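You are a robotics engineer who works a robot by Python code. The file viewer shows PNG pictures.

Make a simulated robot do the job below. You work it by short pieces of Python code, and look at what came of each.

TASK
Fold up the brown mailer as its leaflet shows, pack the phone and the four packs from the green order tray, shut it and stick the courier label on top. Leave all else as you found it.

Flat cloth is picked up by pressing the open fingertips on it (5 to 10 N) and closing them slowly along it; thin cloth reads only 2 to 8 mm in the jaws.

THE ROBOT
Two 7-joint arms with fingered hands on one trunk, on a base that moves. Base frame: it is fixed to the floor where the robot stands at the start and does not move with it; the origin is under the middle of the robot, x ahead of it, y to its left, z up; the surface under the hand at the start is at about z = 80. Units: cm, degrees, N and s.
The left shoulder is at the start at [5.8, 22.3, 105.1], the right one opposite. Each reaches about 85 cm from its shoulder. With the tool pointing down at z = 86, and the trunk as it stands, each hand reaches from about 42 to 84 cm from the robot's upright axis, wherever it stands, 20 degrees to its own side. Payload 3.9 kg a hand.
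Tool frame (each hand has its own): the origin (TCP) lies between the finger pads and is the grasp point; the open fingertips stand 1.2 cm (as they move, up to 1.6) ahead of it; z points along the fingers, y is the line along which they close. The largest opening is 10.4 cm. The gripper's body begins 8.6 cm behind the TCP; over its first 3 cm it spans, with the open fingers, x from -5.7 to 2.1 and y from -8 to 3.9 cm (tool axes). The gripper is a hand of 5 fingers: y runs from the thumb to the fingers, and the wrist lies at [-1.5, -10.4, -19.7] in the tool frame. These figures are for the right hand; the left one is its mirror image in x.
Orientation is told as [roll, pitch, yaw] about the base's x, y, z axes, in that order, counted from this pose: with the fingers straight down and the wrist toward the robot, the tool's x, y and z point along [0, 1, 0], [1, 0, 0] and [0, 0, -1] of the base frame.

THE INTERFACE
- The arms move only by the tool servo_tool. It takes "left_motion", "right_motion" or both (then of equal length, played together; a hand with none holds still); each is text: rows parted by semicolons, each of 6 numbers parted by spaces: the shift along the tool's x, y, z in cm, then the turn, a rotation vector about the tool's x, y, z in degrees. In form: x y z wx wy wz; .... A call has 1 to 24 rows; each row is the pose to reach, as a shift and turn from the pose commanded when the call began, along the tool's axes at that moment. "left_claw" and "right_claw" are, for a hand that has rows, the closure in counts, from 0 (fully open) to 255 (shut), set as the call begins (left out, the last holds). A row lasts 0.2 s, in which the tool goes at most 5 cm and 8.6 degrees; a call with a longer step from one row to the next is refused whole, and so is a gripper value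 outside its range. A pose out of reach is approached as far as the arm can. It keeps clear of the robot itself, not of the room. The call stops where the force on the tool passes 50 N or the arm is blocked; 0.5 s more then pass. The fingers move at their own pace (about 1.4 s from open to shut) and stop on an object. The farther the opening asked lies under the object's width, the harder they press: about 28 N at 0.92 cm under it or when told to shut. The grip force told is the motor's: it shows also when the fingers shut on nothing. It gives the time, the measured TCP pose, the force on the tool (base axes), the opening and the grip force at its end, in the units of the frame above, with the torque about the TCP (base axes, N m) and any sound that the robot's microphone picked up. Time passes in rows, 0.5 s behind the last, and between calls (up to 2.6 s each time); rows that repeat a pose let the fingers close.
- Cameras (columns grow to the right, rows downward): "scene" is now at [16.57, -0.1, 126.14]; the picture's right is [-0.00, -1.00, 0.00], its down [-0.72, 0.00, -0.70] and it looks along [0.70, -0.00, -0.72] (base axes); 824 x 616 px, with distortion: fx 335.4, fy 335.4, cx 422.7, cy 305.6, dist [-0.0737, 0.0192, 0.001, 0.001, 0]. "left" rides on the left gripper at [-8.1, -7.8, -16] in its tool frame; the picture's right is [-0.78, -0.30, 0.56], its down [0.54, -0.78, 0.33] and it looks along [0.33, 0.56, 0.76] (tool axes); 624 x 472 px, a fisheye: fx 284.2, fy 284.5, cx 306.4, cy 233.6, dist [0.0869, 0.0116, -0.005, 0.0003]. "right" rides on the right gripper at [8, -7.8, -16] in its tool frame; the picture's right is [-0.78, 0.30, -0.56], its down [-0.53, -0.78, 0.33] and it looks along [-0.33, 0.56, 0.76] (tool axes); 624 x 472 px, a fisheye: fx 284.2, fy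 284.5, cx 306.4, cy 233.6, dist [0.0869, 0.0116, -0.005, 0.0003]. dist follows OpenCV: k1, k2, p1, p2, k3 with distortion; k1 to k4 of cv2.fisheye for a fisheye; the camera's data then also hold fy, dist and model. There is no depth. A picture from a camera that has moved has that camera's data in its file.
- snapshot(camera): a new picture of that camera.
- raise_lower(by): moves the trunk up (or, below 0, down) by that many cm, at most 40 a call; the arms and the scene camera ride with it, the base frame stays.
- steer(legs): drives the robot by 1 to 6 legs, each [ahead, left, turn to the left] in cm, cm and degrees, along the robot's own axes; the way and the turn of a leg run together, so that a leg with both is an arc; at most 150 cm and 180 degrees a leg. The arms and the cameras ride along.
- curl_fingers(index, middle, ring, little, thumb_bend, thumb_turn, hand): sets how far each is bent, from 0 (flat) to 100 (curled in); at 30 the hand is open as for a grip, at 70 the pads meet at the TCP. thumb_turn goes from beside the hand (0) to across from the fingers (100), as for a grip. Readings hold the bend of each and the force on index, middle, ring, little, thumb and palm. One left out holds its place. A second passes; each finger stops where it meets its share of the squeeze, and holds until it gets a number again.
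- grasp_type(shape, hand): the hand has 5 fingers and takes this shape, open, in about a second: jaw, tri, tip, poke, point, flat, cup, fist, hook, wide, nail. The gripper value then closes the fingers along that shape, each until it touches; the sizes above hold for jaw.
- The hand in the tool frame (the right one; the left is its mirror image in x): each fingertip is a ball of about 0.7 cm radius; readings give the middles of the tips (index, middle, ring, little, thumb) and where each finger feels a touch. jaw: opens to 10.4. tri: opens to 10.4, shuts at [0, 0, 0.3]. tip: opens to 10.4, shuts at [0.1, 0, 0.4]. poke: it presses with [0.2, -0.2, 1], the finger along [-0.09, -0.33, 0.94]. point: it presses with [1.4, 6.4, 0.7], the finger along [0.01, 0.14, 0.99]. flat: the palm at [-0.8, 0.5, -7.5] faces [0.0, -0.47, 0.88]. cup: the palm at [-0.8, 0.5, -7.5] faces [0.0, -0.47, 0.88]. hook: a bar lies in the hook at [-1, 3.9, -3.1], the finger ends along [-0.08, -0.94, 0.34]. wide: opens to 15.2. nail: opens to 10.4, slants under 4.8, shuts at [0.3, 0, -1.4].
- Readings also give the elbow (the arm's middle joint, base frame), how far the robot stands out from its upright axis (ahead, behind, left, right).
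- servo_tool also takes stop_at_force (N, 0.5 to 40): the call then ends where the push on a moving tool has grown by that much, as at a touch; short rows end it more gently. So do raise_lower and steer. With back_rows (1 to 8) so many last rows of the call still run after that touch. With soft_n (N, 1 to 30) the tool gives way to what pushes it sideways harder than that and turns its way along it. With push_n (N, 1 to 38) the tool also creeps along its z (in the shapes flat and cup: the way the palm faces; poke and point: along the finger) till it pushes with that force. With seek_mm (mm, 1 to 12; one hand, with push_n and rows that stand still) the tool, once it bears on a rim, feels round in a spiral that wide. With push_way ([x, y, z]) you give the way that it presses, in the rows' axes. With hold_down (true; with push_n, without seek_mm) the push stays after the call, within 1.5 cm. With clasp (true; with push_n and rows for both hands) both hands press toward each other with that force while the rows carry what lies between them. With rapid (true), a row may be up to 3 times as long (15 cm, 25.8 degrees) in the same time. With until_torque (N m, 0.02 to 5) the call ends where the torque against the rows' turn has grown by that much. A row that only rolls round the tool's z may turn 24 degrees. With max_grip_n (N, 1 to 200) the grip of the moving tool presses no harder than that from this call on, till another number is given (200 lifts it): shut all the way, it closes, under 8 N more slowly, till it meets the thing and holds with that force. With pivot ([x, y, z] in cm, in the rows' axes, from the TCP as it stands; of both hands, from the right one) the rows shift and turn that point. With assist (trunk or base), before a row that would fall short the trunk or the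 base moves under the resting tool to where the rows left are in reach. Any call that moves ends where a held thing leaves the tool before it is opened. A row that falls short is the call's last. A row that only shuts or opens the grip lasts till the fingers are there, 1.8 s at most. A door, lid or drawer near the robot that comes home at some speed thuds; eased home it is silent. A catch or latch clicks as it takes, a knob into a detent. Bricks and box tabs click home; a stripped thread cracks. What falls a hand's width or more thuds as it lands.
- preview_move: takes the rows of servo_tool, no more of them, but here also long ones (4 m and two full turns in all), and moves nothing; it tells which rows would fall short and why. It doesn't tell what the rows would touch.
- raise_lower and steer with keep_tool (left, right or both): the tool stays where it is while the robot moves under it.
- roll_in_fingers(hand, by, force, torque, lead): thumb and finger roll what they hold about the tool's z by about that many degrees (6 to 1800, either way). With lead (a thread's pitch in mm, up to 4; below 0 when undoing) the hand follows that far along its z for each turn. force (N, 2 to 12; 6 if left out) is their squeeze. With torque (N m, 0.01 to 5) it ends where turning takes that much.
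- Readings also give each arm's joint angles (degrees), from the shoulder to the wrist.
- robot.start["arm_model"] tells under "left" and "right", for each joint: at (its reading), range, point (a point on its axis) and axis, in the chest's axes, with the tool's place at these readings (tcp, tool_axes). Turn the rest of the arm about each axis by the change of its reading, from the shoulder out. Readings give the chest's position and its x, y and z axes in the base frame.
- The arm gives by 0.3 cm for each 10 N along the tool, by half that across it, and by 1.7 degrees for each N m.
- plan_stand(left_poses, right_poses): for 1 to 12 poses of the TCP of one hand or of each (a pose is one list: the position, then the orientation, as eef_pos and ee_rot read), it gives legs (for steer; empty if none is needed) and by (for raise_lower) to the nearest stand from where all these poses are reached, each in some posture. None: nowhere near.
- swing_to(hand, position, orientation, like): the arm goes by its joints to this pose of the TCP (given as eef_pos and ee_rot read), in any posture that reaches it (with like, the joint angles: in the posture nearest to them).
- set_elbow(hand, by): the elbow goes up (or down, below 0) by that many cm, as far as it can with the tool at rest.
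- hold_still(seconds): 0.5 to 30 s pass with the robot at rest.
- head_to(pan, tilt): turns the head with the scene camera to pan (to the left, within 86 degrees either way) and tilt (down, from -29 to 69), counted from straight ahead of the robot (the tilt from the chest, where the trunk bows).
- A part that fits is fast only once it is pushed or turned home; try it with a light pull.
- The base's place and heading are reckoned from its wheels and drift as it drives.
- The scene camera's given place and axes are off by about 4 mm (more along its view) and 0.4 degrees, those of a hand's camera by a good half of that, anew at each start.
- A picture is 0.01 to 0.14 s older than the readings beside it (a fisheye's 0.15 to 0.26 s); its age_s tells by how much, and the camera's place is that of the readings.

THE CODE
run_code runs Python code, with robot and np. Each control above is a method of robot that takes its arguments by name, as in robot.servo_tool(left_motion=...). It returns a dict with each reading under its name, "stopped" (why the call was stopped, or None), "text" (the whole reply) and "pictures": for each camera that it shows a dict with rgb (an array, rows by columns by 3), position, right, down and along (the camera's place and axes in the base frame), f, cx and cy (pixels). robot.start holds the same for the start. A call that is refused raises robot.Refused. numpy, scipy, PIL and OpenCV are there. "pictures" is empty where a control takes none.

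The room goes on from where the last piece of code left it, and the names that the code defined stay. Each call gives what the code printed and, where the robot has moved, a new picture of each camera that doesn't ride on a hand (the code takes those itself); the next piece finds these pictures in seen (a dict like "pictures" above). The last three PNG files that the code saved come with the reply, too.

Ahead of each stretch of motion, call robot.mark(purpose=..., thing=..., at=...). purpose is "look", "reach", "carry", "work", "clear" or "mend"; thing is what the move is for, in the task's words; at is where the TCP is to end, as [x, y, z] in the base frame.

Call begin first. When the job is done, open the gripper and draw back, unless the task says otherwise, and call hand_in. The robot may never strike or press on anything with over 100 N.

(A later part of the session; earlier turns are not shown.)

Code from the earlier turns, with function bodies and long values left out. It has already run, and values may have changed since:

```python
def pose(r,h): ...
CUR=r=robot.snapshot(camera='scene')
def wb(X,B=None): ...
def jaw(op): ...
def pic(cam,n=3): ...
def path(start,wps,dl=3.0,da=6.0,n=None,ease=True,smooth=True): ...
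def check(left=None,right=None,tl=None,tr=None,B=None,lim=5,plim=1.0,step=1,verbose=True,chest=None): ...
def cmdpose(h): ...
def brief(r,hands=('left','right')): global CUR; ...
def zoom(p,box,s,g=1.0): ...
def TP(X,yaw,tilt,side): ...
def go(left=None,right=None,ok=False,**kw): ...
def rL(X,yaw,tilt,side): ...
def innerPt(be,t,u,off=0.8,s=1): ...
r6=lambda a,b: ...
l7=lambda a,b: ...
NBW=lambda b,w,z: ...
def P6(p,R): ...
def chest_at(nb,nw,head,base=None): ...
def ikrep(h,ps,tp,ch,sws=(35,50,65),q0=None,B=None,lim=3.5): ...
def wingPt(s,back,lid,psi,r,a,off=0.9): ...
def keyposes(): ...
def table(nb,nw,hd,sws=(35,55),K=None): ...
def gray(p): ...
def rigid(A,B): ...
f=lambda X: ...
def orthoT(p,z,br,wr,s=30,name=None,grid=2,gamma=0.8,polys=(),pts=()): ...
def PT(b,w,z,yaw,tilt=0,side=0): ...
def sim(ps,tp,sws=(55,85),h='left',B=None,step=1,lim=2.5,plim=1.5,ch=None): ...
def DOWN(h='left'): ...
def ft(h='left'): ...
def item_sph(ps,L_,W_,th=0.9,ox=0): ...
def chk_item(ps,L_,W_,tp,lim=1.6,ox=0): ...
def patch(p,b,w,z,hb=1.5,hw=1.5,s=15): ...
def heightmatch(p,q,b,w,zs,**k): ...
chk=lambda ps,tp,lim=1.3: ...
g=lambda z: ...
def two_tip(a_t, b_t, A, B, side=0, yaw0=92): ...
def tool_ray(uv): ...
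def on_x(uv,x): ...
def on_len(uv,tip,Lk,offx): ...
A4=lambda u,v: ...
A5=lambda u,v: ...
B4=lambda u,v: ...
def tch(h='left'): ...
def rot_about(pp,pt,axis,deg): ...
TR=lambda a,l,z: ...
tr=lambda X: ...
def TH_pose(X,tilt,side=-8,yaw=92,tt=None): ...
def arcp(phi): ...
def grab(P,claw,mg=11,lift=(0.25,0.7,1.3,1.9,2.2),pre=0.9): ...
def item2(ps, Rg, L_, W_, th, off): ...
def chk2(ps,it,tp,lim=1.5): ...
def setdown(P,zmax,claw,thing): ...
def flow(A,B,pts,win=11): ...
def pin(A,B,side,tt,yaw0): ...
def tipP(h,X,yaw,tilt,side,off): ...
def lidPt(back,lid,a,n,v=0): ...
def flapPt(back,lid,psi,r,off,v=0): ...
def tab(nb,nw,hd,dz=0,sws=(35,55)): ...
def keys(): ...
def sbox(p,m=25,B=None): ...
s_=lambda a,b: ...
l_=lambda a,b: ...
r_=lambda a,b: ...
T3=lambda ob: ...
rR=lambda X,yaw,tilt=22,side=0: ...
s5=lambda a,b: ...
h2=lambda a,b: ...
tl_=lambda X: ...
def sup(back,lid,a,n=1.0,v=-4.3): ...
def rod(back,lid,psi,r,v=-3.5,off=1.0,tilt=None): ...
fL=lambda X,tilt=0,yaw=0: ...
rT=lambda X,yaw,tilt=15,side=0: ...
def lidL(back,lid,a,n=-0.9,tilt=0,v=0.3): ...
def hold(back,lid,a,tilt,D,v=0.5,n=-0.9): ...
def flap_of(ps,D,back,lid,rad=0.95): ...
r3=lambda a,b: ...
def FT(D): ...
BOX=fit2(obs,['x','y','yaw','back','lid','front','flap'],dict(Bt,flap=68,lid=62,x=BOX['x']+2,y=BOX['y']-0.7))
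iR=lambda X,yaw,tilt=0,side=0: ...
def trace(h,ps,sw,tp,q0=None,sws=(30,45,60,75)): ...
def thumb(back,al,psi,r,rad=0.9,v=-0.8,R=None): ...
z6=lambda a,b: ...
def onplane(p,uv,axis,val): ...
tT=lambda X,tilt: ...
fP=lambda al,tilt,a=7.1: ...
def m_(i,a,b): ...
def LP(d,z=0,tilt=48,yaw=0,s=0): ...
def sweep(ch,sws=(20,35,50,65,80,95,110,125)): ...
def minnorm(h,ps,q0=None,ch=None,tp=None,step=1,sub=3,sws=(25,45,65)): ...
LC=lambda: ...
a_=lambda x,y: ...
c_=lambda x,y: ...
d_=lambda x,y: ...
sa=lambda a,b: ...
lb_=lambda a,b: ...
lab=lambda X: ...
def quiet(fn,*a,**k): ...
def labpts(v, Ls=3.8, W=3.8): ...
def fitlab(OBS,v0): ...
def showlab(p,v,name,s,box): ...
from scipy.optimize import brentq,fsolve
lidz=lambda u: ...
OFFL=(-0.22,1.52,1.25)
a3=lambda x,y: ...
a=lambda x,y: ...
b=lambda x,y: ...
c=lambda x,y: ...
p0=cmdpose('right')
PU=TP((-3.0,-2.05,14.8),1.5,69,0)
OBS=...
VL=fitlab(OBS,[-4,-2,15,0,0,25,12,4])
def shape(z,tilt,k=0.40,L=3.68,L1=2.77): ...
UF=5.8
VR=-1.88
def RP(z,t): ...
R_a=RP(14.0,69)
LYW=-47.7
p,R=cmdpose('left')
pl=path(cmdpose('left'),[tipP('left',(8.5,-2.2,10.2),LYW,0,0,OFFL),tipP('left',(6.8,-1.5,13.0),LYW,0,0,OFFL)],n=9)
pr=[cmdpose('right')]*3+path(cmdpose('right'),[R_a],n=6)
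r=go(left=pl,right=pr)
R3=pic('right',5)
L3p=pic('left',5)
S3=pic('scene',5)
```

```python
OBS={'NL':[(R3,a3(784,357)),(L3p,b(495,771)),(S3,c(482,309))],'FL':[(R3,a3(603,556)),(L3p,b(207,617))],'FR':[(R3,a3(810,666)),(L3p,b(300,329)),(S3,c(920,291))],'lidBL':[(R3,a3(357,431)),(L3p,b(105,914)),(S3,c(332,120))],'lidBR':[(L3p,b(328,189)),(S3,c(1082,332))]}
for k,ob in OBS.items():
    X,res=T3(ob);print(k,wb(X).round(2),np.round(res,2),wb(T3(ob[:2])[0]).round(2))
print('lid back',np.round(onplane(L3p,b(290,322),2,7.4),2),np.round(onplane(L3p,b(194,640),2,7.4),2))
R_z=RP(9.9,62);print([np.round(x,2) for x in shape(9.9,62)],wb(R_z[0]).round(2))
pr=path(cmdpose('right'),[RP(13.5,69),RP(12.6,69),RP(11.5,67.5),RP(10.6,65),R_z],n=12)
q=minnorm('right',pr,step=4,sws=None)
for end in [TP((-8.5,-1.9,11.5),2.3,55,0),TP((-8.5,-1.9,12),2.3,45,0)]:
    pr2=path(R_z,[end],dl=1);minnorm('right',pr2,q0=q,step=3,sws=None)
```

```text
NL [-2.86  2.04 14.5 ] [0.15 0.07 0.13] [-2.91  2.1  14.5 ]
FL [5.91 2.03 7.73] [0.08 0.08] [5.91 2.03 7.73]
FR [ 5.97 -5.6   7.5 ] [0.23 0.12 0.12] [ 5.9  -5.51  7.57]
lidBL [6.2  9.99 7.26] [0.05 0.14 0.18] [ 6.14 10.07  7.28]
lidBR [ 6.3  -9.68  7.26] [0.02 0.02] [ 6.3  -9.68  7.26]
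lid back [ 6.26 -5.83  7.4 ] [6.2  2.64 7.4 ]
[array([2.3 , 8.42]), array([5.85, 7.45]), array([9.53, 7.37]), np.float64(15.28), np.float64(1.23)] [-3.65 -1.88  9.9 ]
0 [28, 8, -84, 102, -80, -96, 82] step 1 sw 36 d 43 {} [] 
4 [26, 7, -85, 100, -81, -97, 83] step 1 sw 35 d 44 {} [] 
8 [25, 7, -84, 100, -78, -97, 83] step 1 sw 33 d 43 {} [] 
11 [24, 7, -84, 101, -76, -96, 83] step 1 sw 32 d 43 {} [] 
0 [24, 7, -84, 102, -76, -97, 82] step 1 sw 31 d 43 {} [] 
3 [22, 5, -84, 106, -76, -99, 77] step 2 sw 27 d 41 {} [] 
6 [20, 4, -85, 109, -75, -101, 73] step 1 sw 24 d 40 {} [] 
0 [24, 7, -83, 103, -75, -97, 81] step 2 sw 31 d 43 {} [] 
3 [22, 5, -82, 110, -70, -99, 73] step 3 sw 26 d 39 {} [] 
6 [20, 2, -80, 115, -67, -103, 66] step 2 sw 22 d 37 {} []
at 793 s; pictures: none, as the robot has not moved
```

```python
UF=5.7
R_z=RP(9.9,62)
pr=path(cmdpose('right'),[RP(13.5,69),RP(12.6,69),RP(11.5,67.5),RP(10.6,65),R_z],n=12)
pl=path(cmdpose('left'),[tipP('left',(5.0,-2.3,11.8),LYW,0,0,OFFL),tipP('left',(4.3,-2.6,9.2),LYW,0,0,OFFL)],n=12)
check(left=pl,right=pr,B=BOX,plim=1.2,lim=2.5,step=2)
r=go(left=pl,right=pr,stop_at_force=3.5)
R3=pic('right',4);L3p=pic('left',4);S3=pic('scene',4)
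zoom(S3,(350,290,500,415),8).save('a.png');zoom(R3,(0,130,400,472),3).save('b.png');zoom(L3p,(280,150,600,472),3.5).save('c.png')
print('tcp',wb(pose(CUR,'right')[0]).round(2))
```

```text
0  l:[69.1 -9.5 94.1] {}{} r:[61.7 -7.8 93.6] {}{} pair 4.4
2  l:[68.4 -9.6 93.8] {}{} r:[61.3 -7.6 93. ] {}{} pair 4.1
4  l:[67.6 -9.6 93.3] {}{} r:[60.7 -7.4 92.1] {}{} pair 4.0
6  l:[67.1 -9.6 92.5] {}{} r:[60.3 -7.2 91.1] {}{} pair 4.0
8  l:[66.7 -9.6 91.6] {}{} r:[60.2 -7.2 90.4] {}{} pair 3.7
10  l:[66.6 -9.6 90.8] {}{} r:[60.2 -7.2 90. ] {}{'front': (0.9, 30)} pair 3.5
11  l:[66.6 -9.6 90.4] {}{} r:[60.2 -7.2 89.9] {}{'front': (0.8, 30), 'lid': (1.1, 30), 'flap': (1.1, 30)} pair 3.4
t 796.7 stopped: None
left [66.44, -9.7, 90.57] [-0.1, 0.1, -70.5] F [0.3, -0.3, 0.3] op 1.54 g 0.0 ff [0.0, 0.1, 0.0, 0.0, 0.0, 0.0] q [55, 27, -57, 102, 60, -72, -1] sw 57 {}
right [60.22, -7.03, 89.85] [0.5, -61.9, -20.9] F [-1.4, -2.0, 0.4] op 0.0 g 7.5 ff [3.7, 2.1, 0.0, 0.0, 5.2, 0.0] q [24, 7, -84, 101, -76, -97, 83] sw 32 {}
  > right_touch: [[0.58, 0.1, 0.28], [-1.02, -0.04, 0.28], -, -, [0.02, 0.0, 0.27]]
tcp [-3.77 -1.75  9.85]
at 797 s; pictures: scene, a.png, b.png, c.png
```

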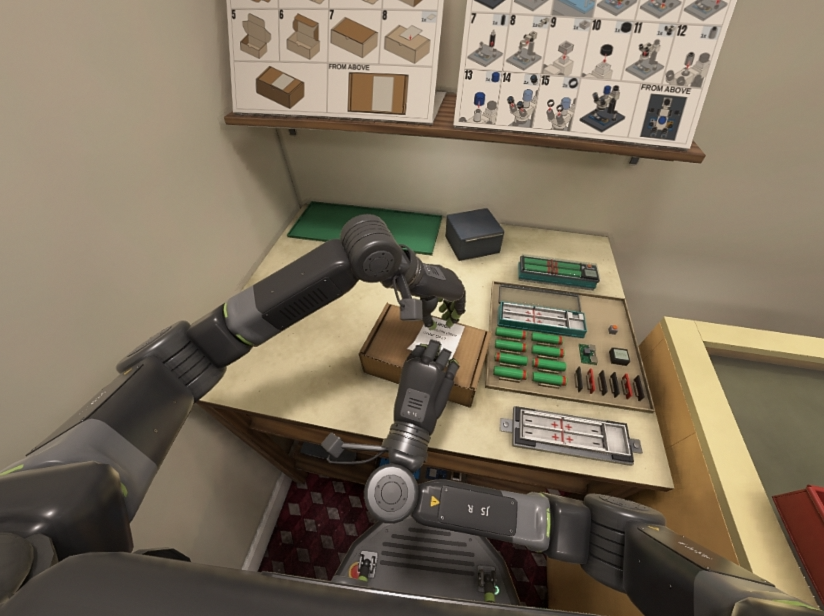

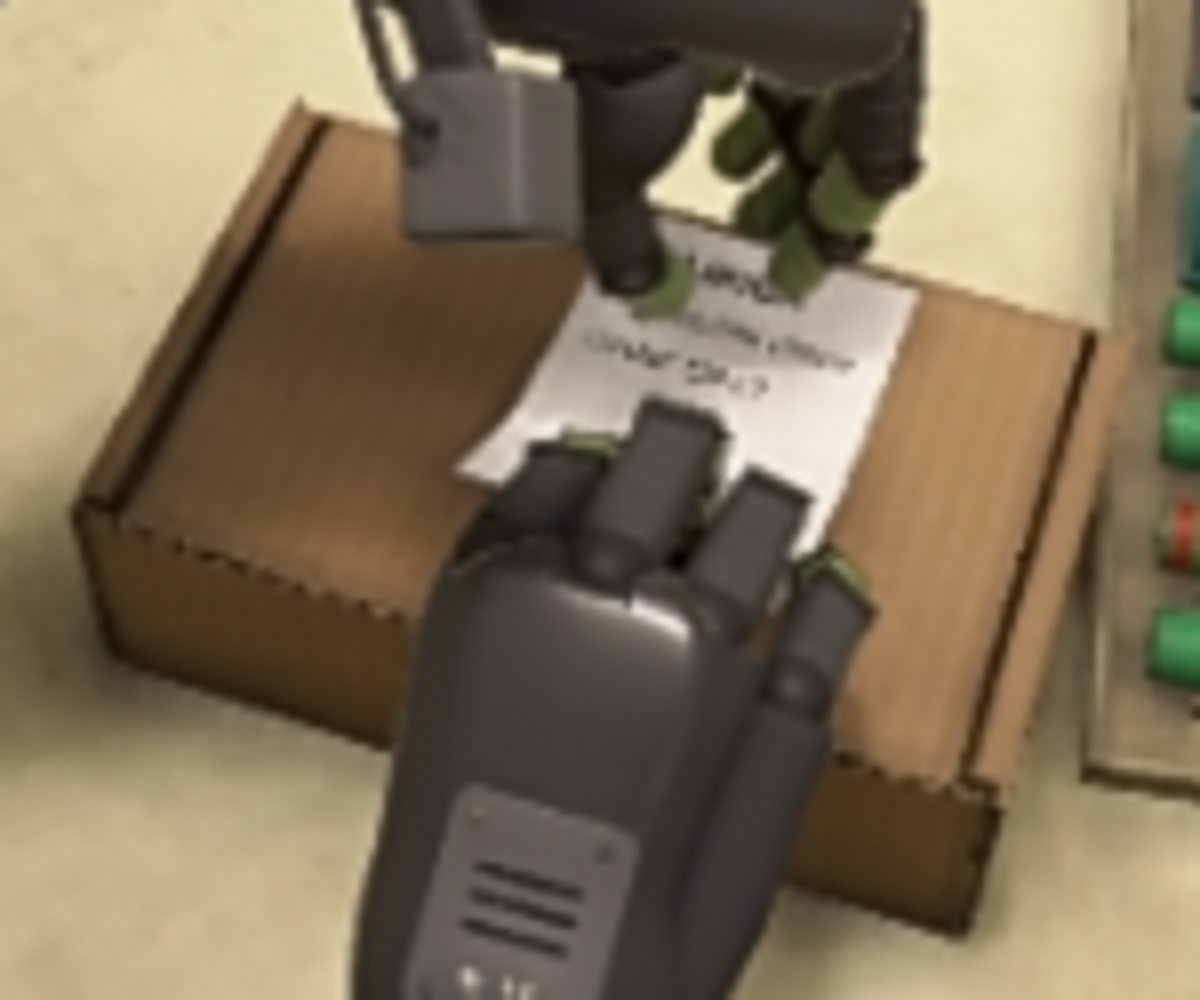

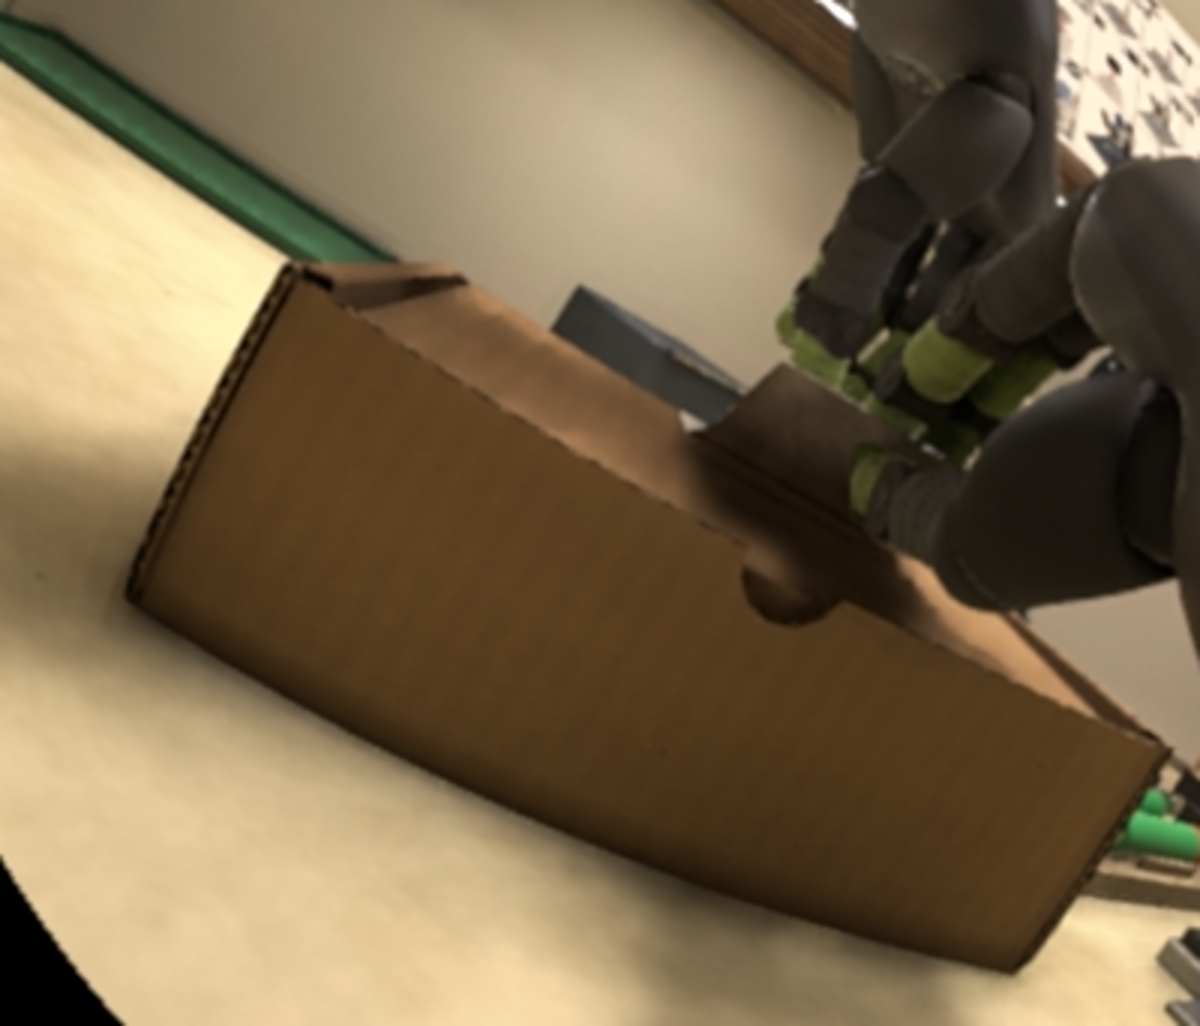

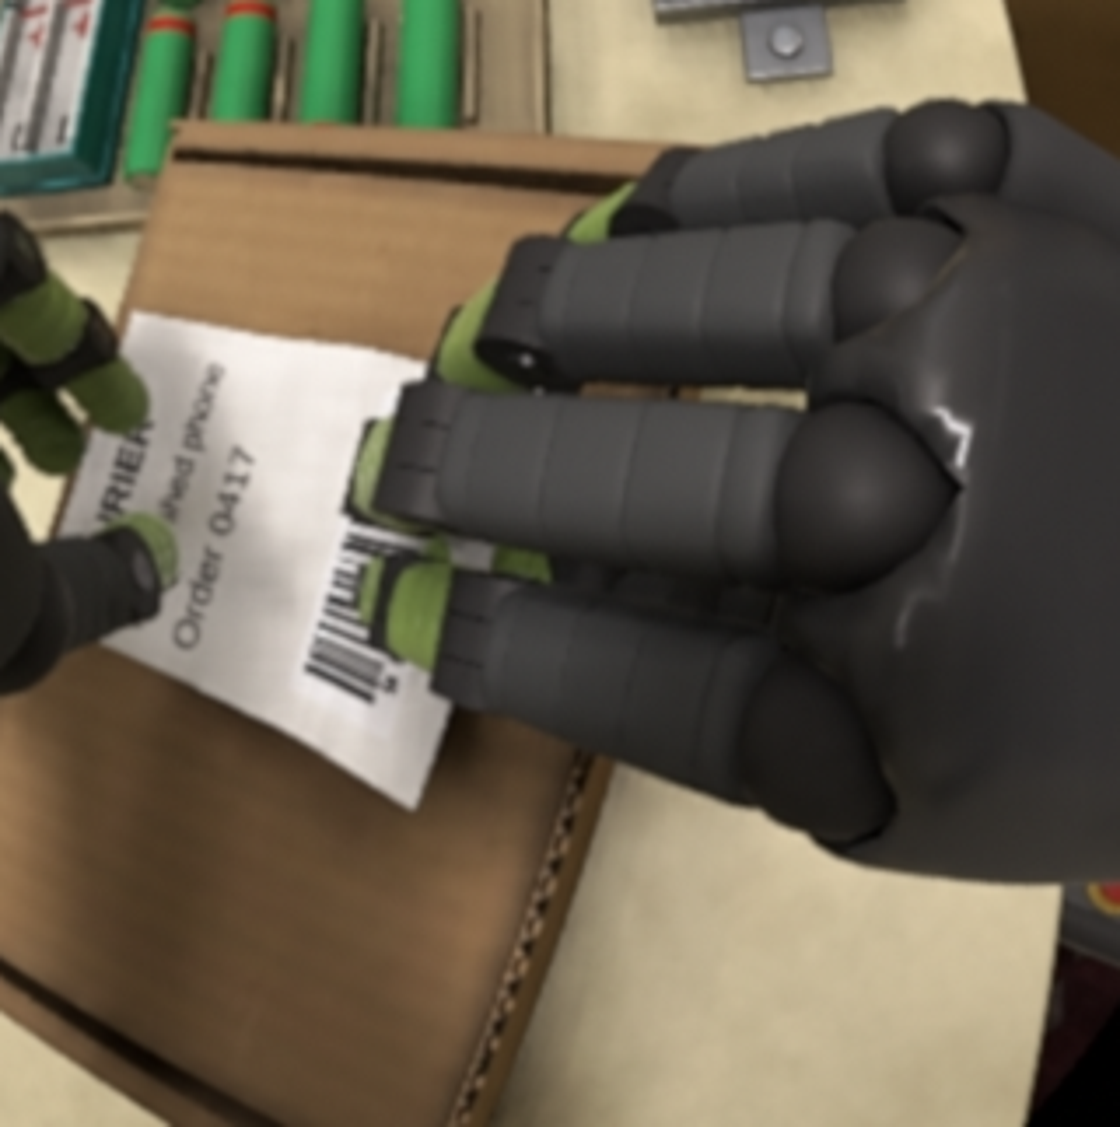

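```python
for nm,p_,uv in [('FR',L3p,b(133,311)),('edge',L3p,b(62,528)),('left edge',L3p,b(105,641)),('left edge2',L3p,b(205,690)),('right edge2',L3p,b(270,336)),('lid back',L3p,b(125,298)),('lid back2',L3p,b(52,528)),('lidBR',L3p,b(168,163)),('FRs',S3,c(920,291)),('lid back s',S3,c(924,283)),('lidBRs',S3,c(1082,329)),('lidBLs',S3,c(332,119))]:
    print(nm,np.round(onplane(p_,uv,2,7.35),2))
X,res=T3([(R3,a3(782,361)),(L3p,b(415,811)),(S3,c(454,469))]);print('NL',wb(X).round(2),res)
p,R=pose(CUR,'left');print([wb(p+R@t).round(2).tolist() for t in np.array(CUR['left_fingertips'])])
```

```text
FR [ 5.98 -5.89  7.35]
edge [ 6.04 -0.39  7.35]
left edge [3.93 1.69 7.35]
left edge2 [1.2  1.85 7.35]
right edge2 [ 2.15 -5.85  7.35]
lid back [ 6.34 -6.18  7.35]
lid back2 [ 6.33 -0.31  7.35]
lidBR [ 6.32 -9.86  7.35]
FRs [ 6.02 -5.75  7.35]
lid back s [ 6.29 -5.77  7.35]
lidBRs [ 6.25 -9.69  7.35]
lidBLs [6.19 9.75 7.35]
NL [-4.38  2.06 10.41] [0.11 0.16 0.07]
[[3.55, -3.35, 10.22], [4.83, -2.18, 10.19], [6.13, -1.12, 10.53], [7.36, -0.15, 11.79], [1.89, -0.63, 10.27]]
at 797 s; pictures: none, as the robot has not moved
```

```python
pl=[tipP('left',(4.5,-2.45,z),LYW,0,0,OFFL) for z in(8.7,8.1,7.7,7.5)]
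robot.mark(purpose='work',thing='courier label',at=tipP('left',(4.5,-2.45,7.2),LYW,0,0,OFFL)[0].round(1).tolist())
r=go(left=pl,stop_at_force=4)
r=go(left=[pose(CUR,'left')]*8,keep=True,push_n=12,hold_down=True,ok=True);brief(r,['right'])
R3=pic('right',3);L3p=pic('left',3);S3=pic('scene',3)
zoom(S3,(350,290,500,415),8).save('a.png');zoom(R3,(0,130,400,472),3).save('b.png');zoom(L3p,(280,150,600,472),3.5).save('c.png')
p,R=pose(CUR,'left');print([wb(p+R@t).round(2).tolist() for t in np.array(CUR['left_fingertips'])])
```

```text
t 798.0 stopped: None
left [66.99, -9.45, 88.79] [0.0, -0.1, -71.0] F [-0.4, 0.1, 0.6] op 1.54 g 0.0 ff [0.0, 0.1, 0.1, 0.1, 0.5, 0.0] q [53, 27, -57, 100, 60, -69, -4] sw 57 {}
  > left_touch: [-, -, -, -, [-0.4, -1.89, 1.17]]
  > right_touch: [[0.74, 0.11, 0.31], [-1.02, -0.1, 0.35], -, -, [-0.05, -0.08, 0.36]]
t 800.1 stopped: None
left [66.84, -9.52, 88.5] [0.1, -0.1, -71.0] F [-0.32, 0.85, 10.66] op 1.58 g 0.1 ff [1.4, 0.2, 0.1, 0.0, 9.8, 0.0] q [53, 27, -57, 100, 60, -69, -4] sw 57 {}
  > left_touch: [[-0.89, 1.59, 1.23], -, -, -, [-0.33, -1.9, 1.25]]
  > right_touch: [[0.65, 0.11, 0.29], [-1.13, -0.03, 0.33], -, -, [-0.02, 0.01, 0.45]]
t 800.1 stopped: None
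right [60.18, -7.02, 89.85] [0.4, -61.9, -20.8] F [1.37, -0.48, -1.37] op 0.0 g 7.6 ff [3.9, 2.3, 0.1, 0.1, 6.1, 0.0] q [24, 7, -84, 101, -76, -97, 83] sw 32 {}
  > left_touch: [[-0.89, 1.59, 1.23], -, -, -, [-0.33, -1.9, 1.25]]
  > right_touch: [[0.65, 0.11, 0.29], [-1.13, -0.03, 0.33], -, -, [-0.02, 0.01, 0.45]]
[[3.84, -3.03, 8.15], [5.14, -1.98, 8.15], [6.43, -0.83, 8.48], [7.67, 0.14, 9.74], [2.2, -0.3, 8.2]]
at 800 s; pictures: scene, a.png, b.png, c.png
```

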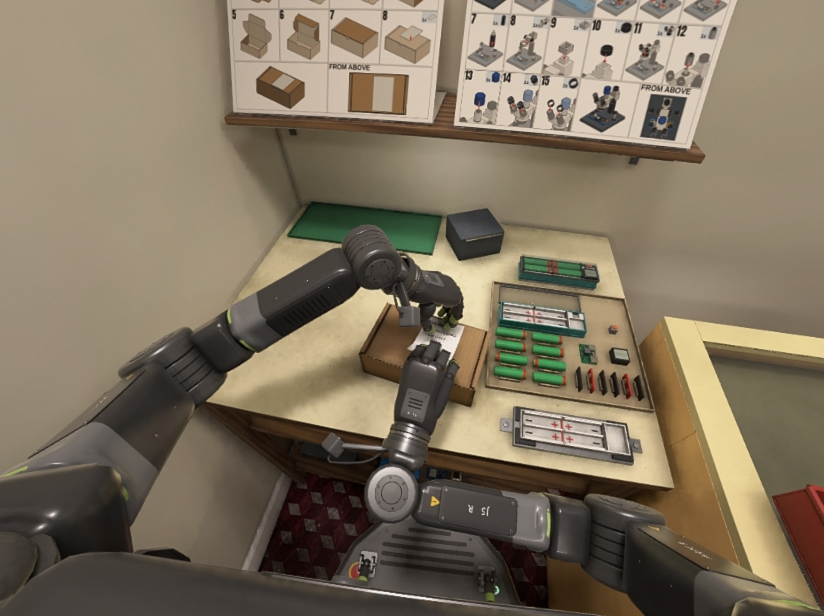

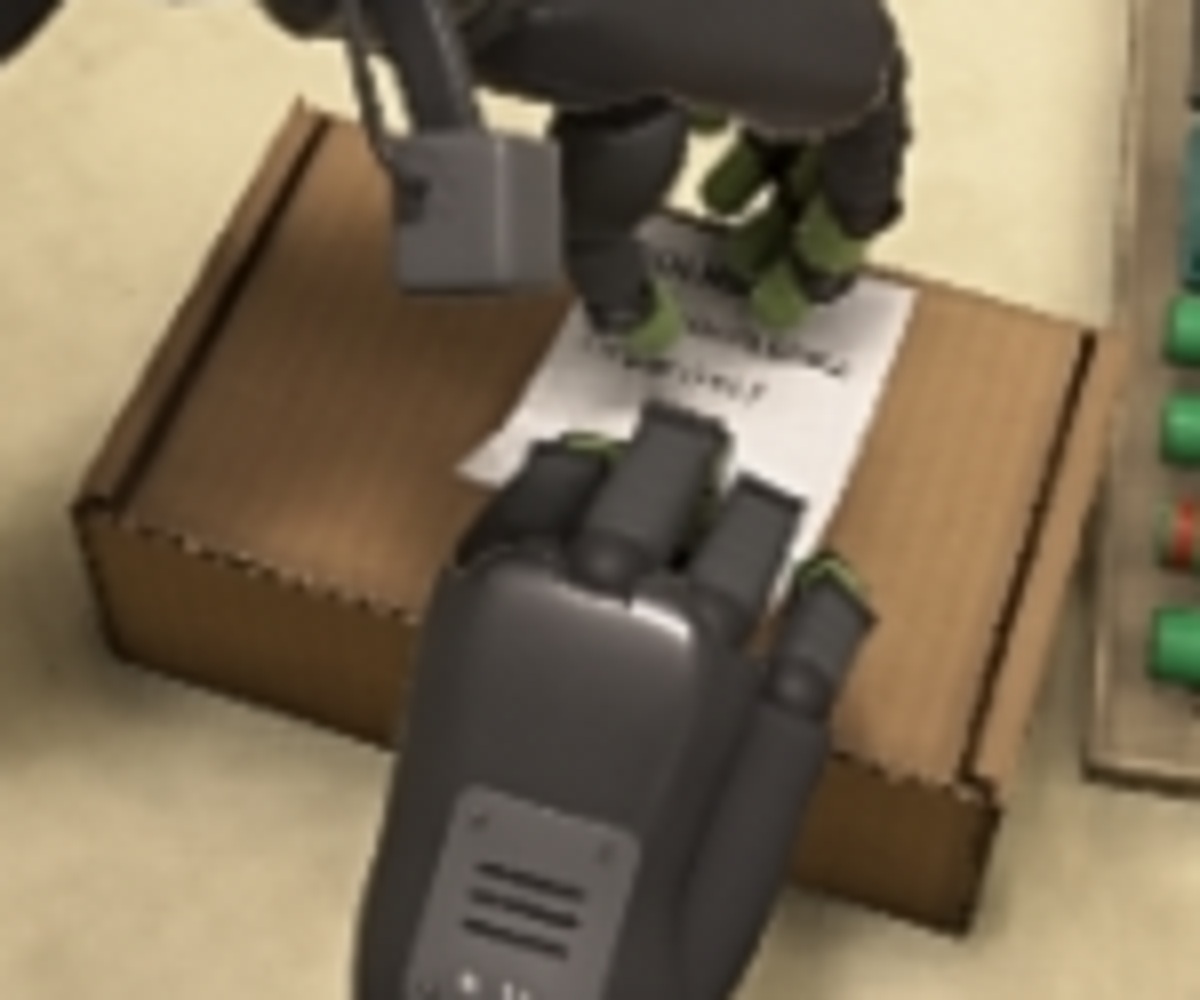

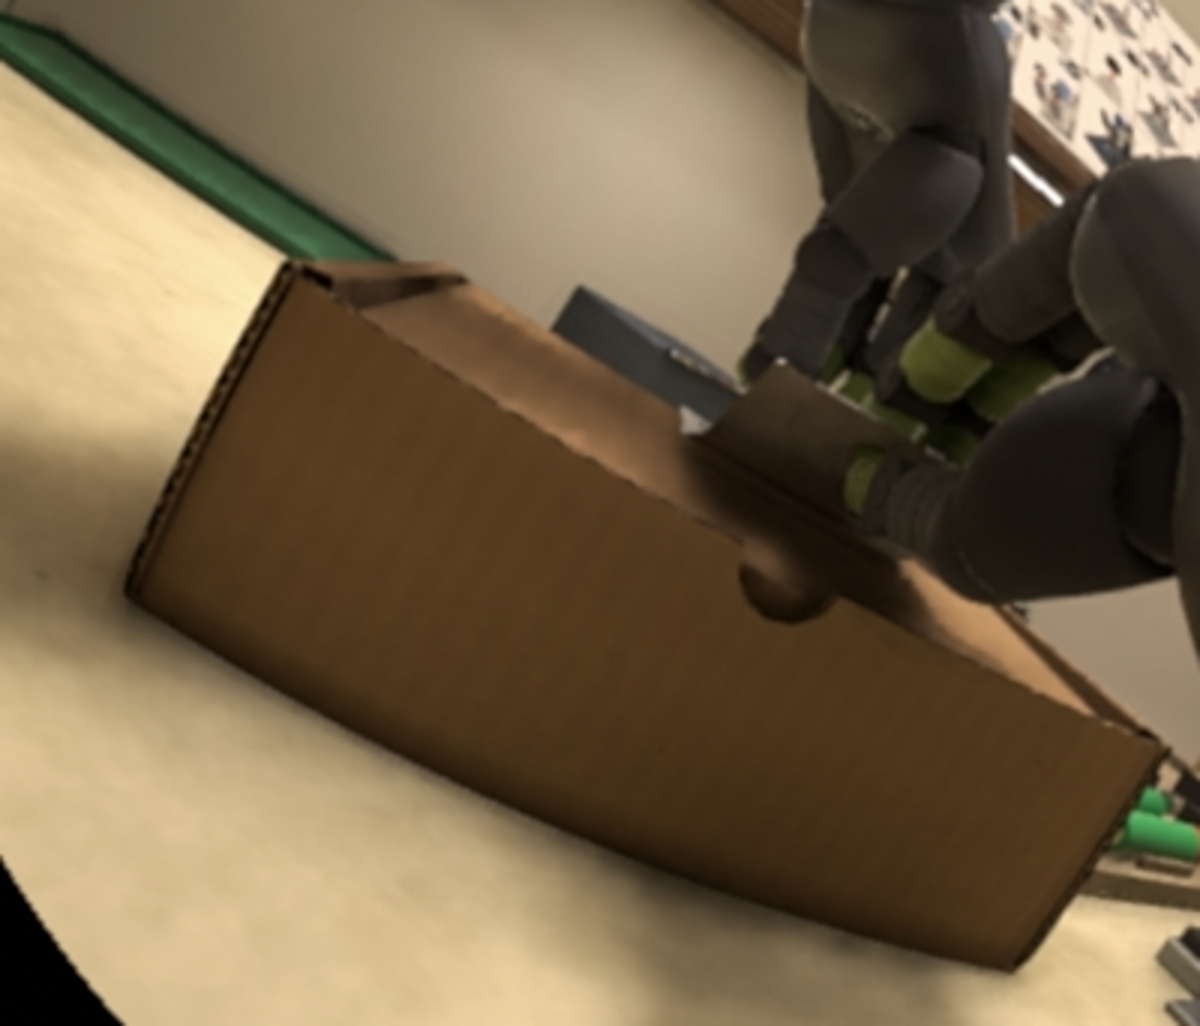

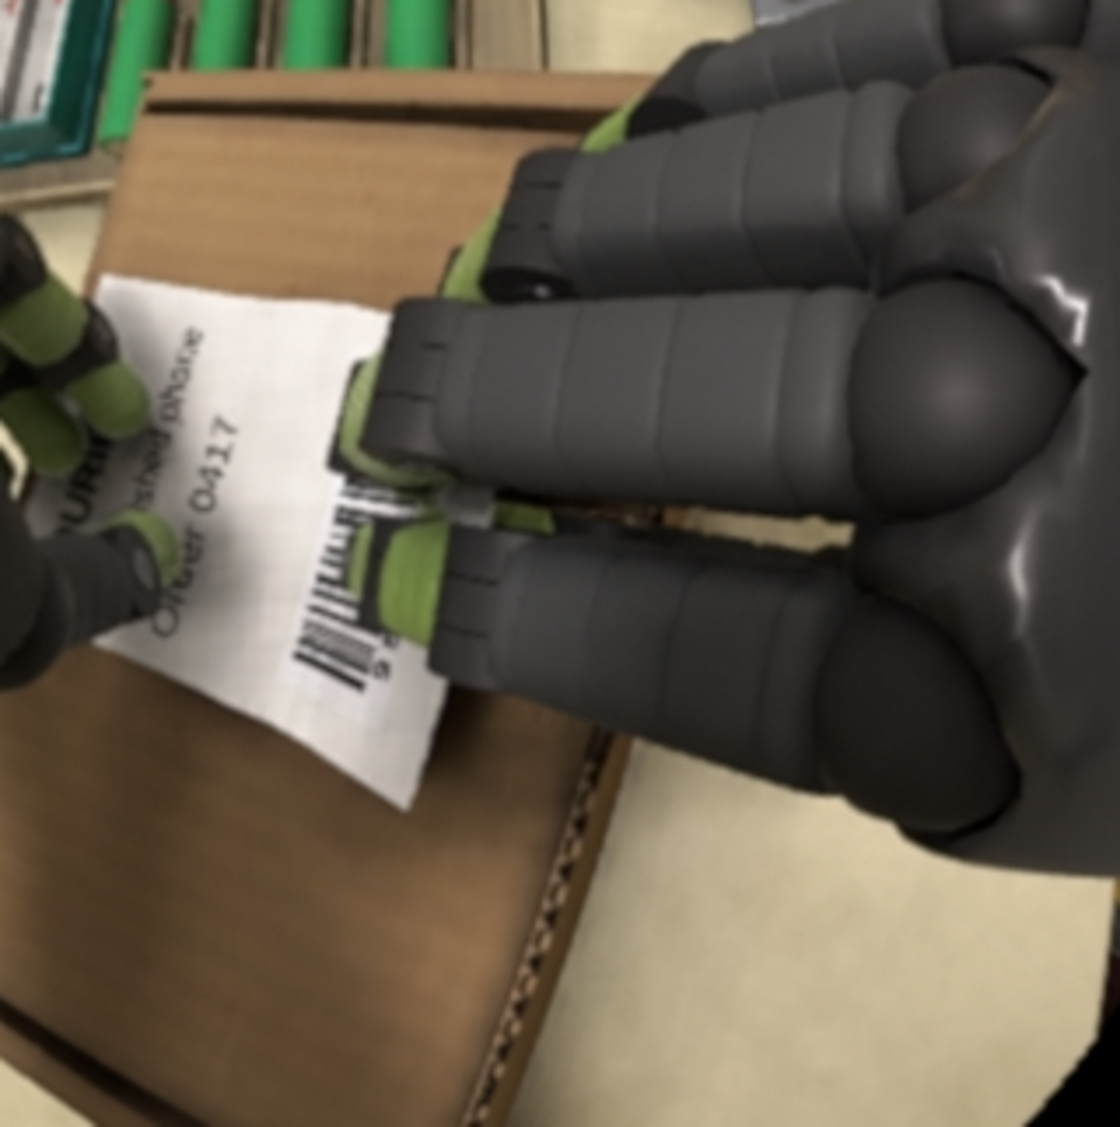

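```python
u0,v0,z0_=wb(pose(CUR,'right')[0])
pr=[TP((u0+du,v0,z0_+dz),2.1,62,0) for du,dz in((0.1,0.2),(0.25,0.4))]
for i in range(1,10): pr.append(TP((u0+0.25-0.3*i,v0,z0_+0.4+0.02*i),2.1,62-1.2*i,0))
for i in range(1,4): pr.append(TP((u0+0.25-2.7-0.55*i,v0,z0_+0.58+0.15*i),2.1,51,0))
minnorm('right',pr,step=4,sws=None);check(right=pr,B=BOX,plim=1.2,lim=2.5,step=2,tr=jaw(1.2))
robot.mark(purpose='clear',thing='courier label',at=pr[-1][0].round(1).tolist())
r=go(right=pr,keep=True,right_claw=222,stop_at_force=7.5);brief(r,['left'])
R3=pic('right',3);L3p=pic('left',3);S3=pic('scene',3)
zoom(S3,(350,290,500,415),8).save('a.png');zoom(R3,(0,130,400,472),3).save('b.png');zoom(L3p,(280,150,600,472),3.5).save('c.png')
print('tcp',wb(pose(CUR,'right')[0]).round(2))
```

```text
0 [24, 7, -84, 101, -76, -97, 83] step 1 sw 32 d 43 {} [] 
4 [24, 6, -83, 104, -74, -97, 80] step 1 sw 30 d 42 {} [] 
8 [22, 5, -82, 107, -71, -99, 76] step 1 sw 27 d 41 {} [] 
12 [21, 4, -83, 109, -70, -100, 73] step 1 sw 25 d 40 {} [] 
13 [21, 4, -83, 110, -71, -101, 73] step 1 sw 24 d 40 {} [] 
0  r:[60.3 -7.1 90. ] {}{'front': (0.5, 30), 'lid': (0.8, 30), 'flap': (0.8, 30)} pair 2.7
2  r:[60.1 -7.  90.3] {}{'front': (0.8, 30), 'lid': (1.1, 29), 'flap': (1.1, 30)} pair 2.8
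4  r:[59.6 -6.8 90.3] {}{'front': (0.9, 29)} pair 3.2
6  r:[59.  -6.5 90.4] {}{'front': (1.1, 29)} pair 3.7
8  r:[58.5 -6.3 90.4] {}{'front': (1.1, 28)} pair 4.3
10  r:[57.9 -6.1 90.4] J6:11 {}{} pair 4.8
12  r:[56.9 -5.6 90.7] J6:9 {}{} pair 5.6
13  r:[56.4 -5.4 90.9] J6:8 {}{} pair 5.8
t 803.0 stopped: stopped in row 12 (right hand): the force on the tool changed by as much as was asked; the commanded pose now lies on the row's line, as far along as the tool got
right [58.54, -6.42, 90.42] [-0.3, -52.1, -20.6] F [0.1, 0.0, -0.1] op 1.32 g 0.0 ff [0.0, 0.1, 0.0, 0.0, 0.1, 0.1] q [22, 5, -81, 108, -70, -98, 74] sw 26 {}
  > left_touch: [[-0.85, 1.61, 1.21], [1.19, 1.19, 1.04], -, -, -]
t 803.0 stopped: stopped in row 12 (right hand): the force on the tool changed by as much as was asked; the commanded pose now lies on the row's line, as far along as the tool got
left [66.75, -9.46, 88.45] [0.1, -0.7, -71.2] F [-1.4, 0.2, 8.4] op 1.63 g 0.0 ff [3.1, 5.9, 0.1, 0.0, 0.1, 0.1] q [53, 27, -57, 100, 60, -68, -4] sw 57 {}
  > left_touch: [[-0.85, 1.61, 1.21], [1.19, 1.19, 1.04], -, -, -]
tcp [-5.55 -1.84 10.42]
at 803 s; pictures: scene, a.png, b.png, c.png
```

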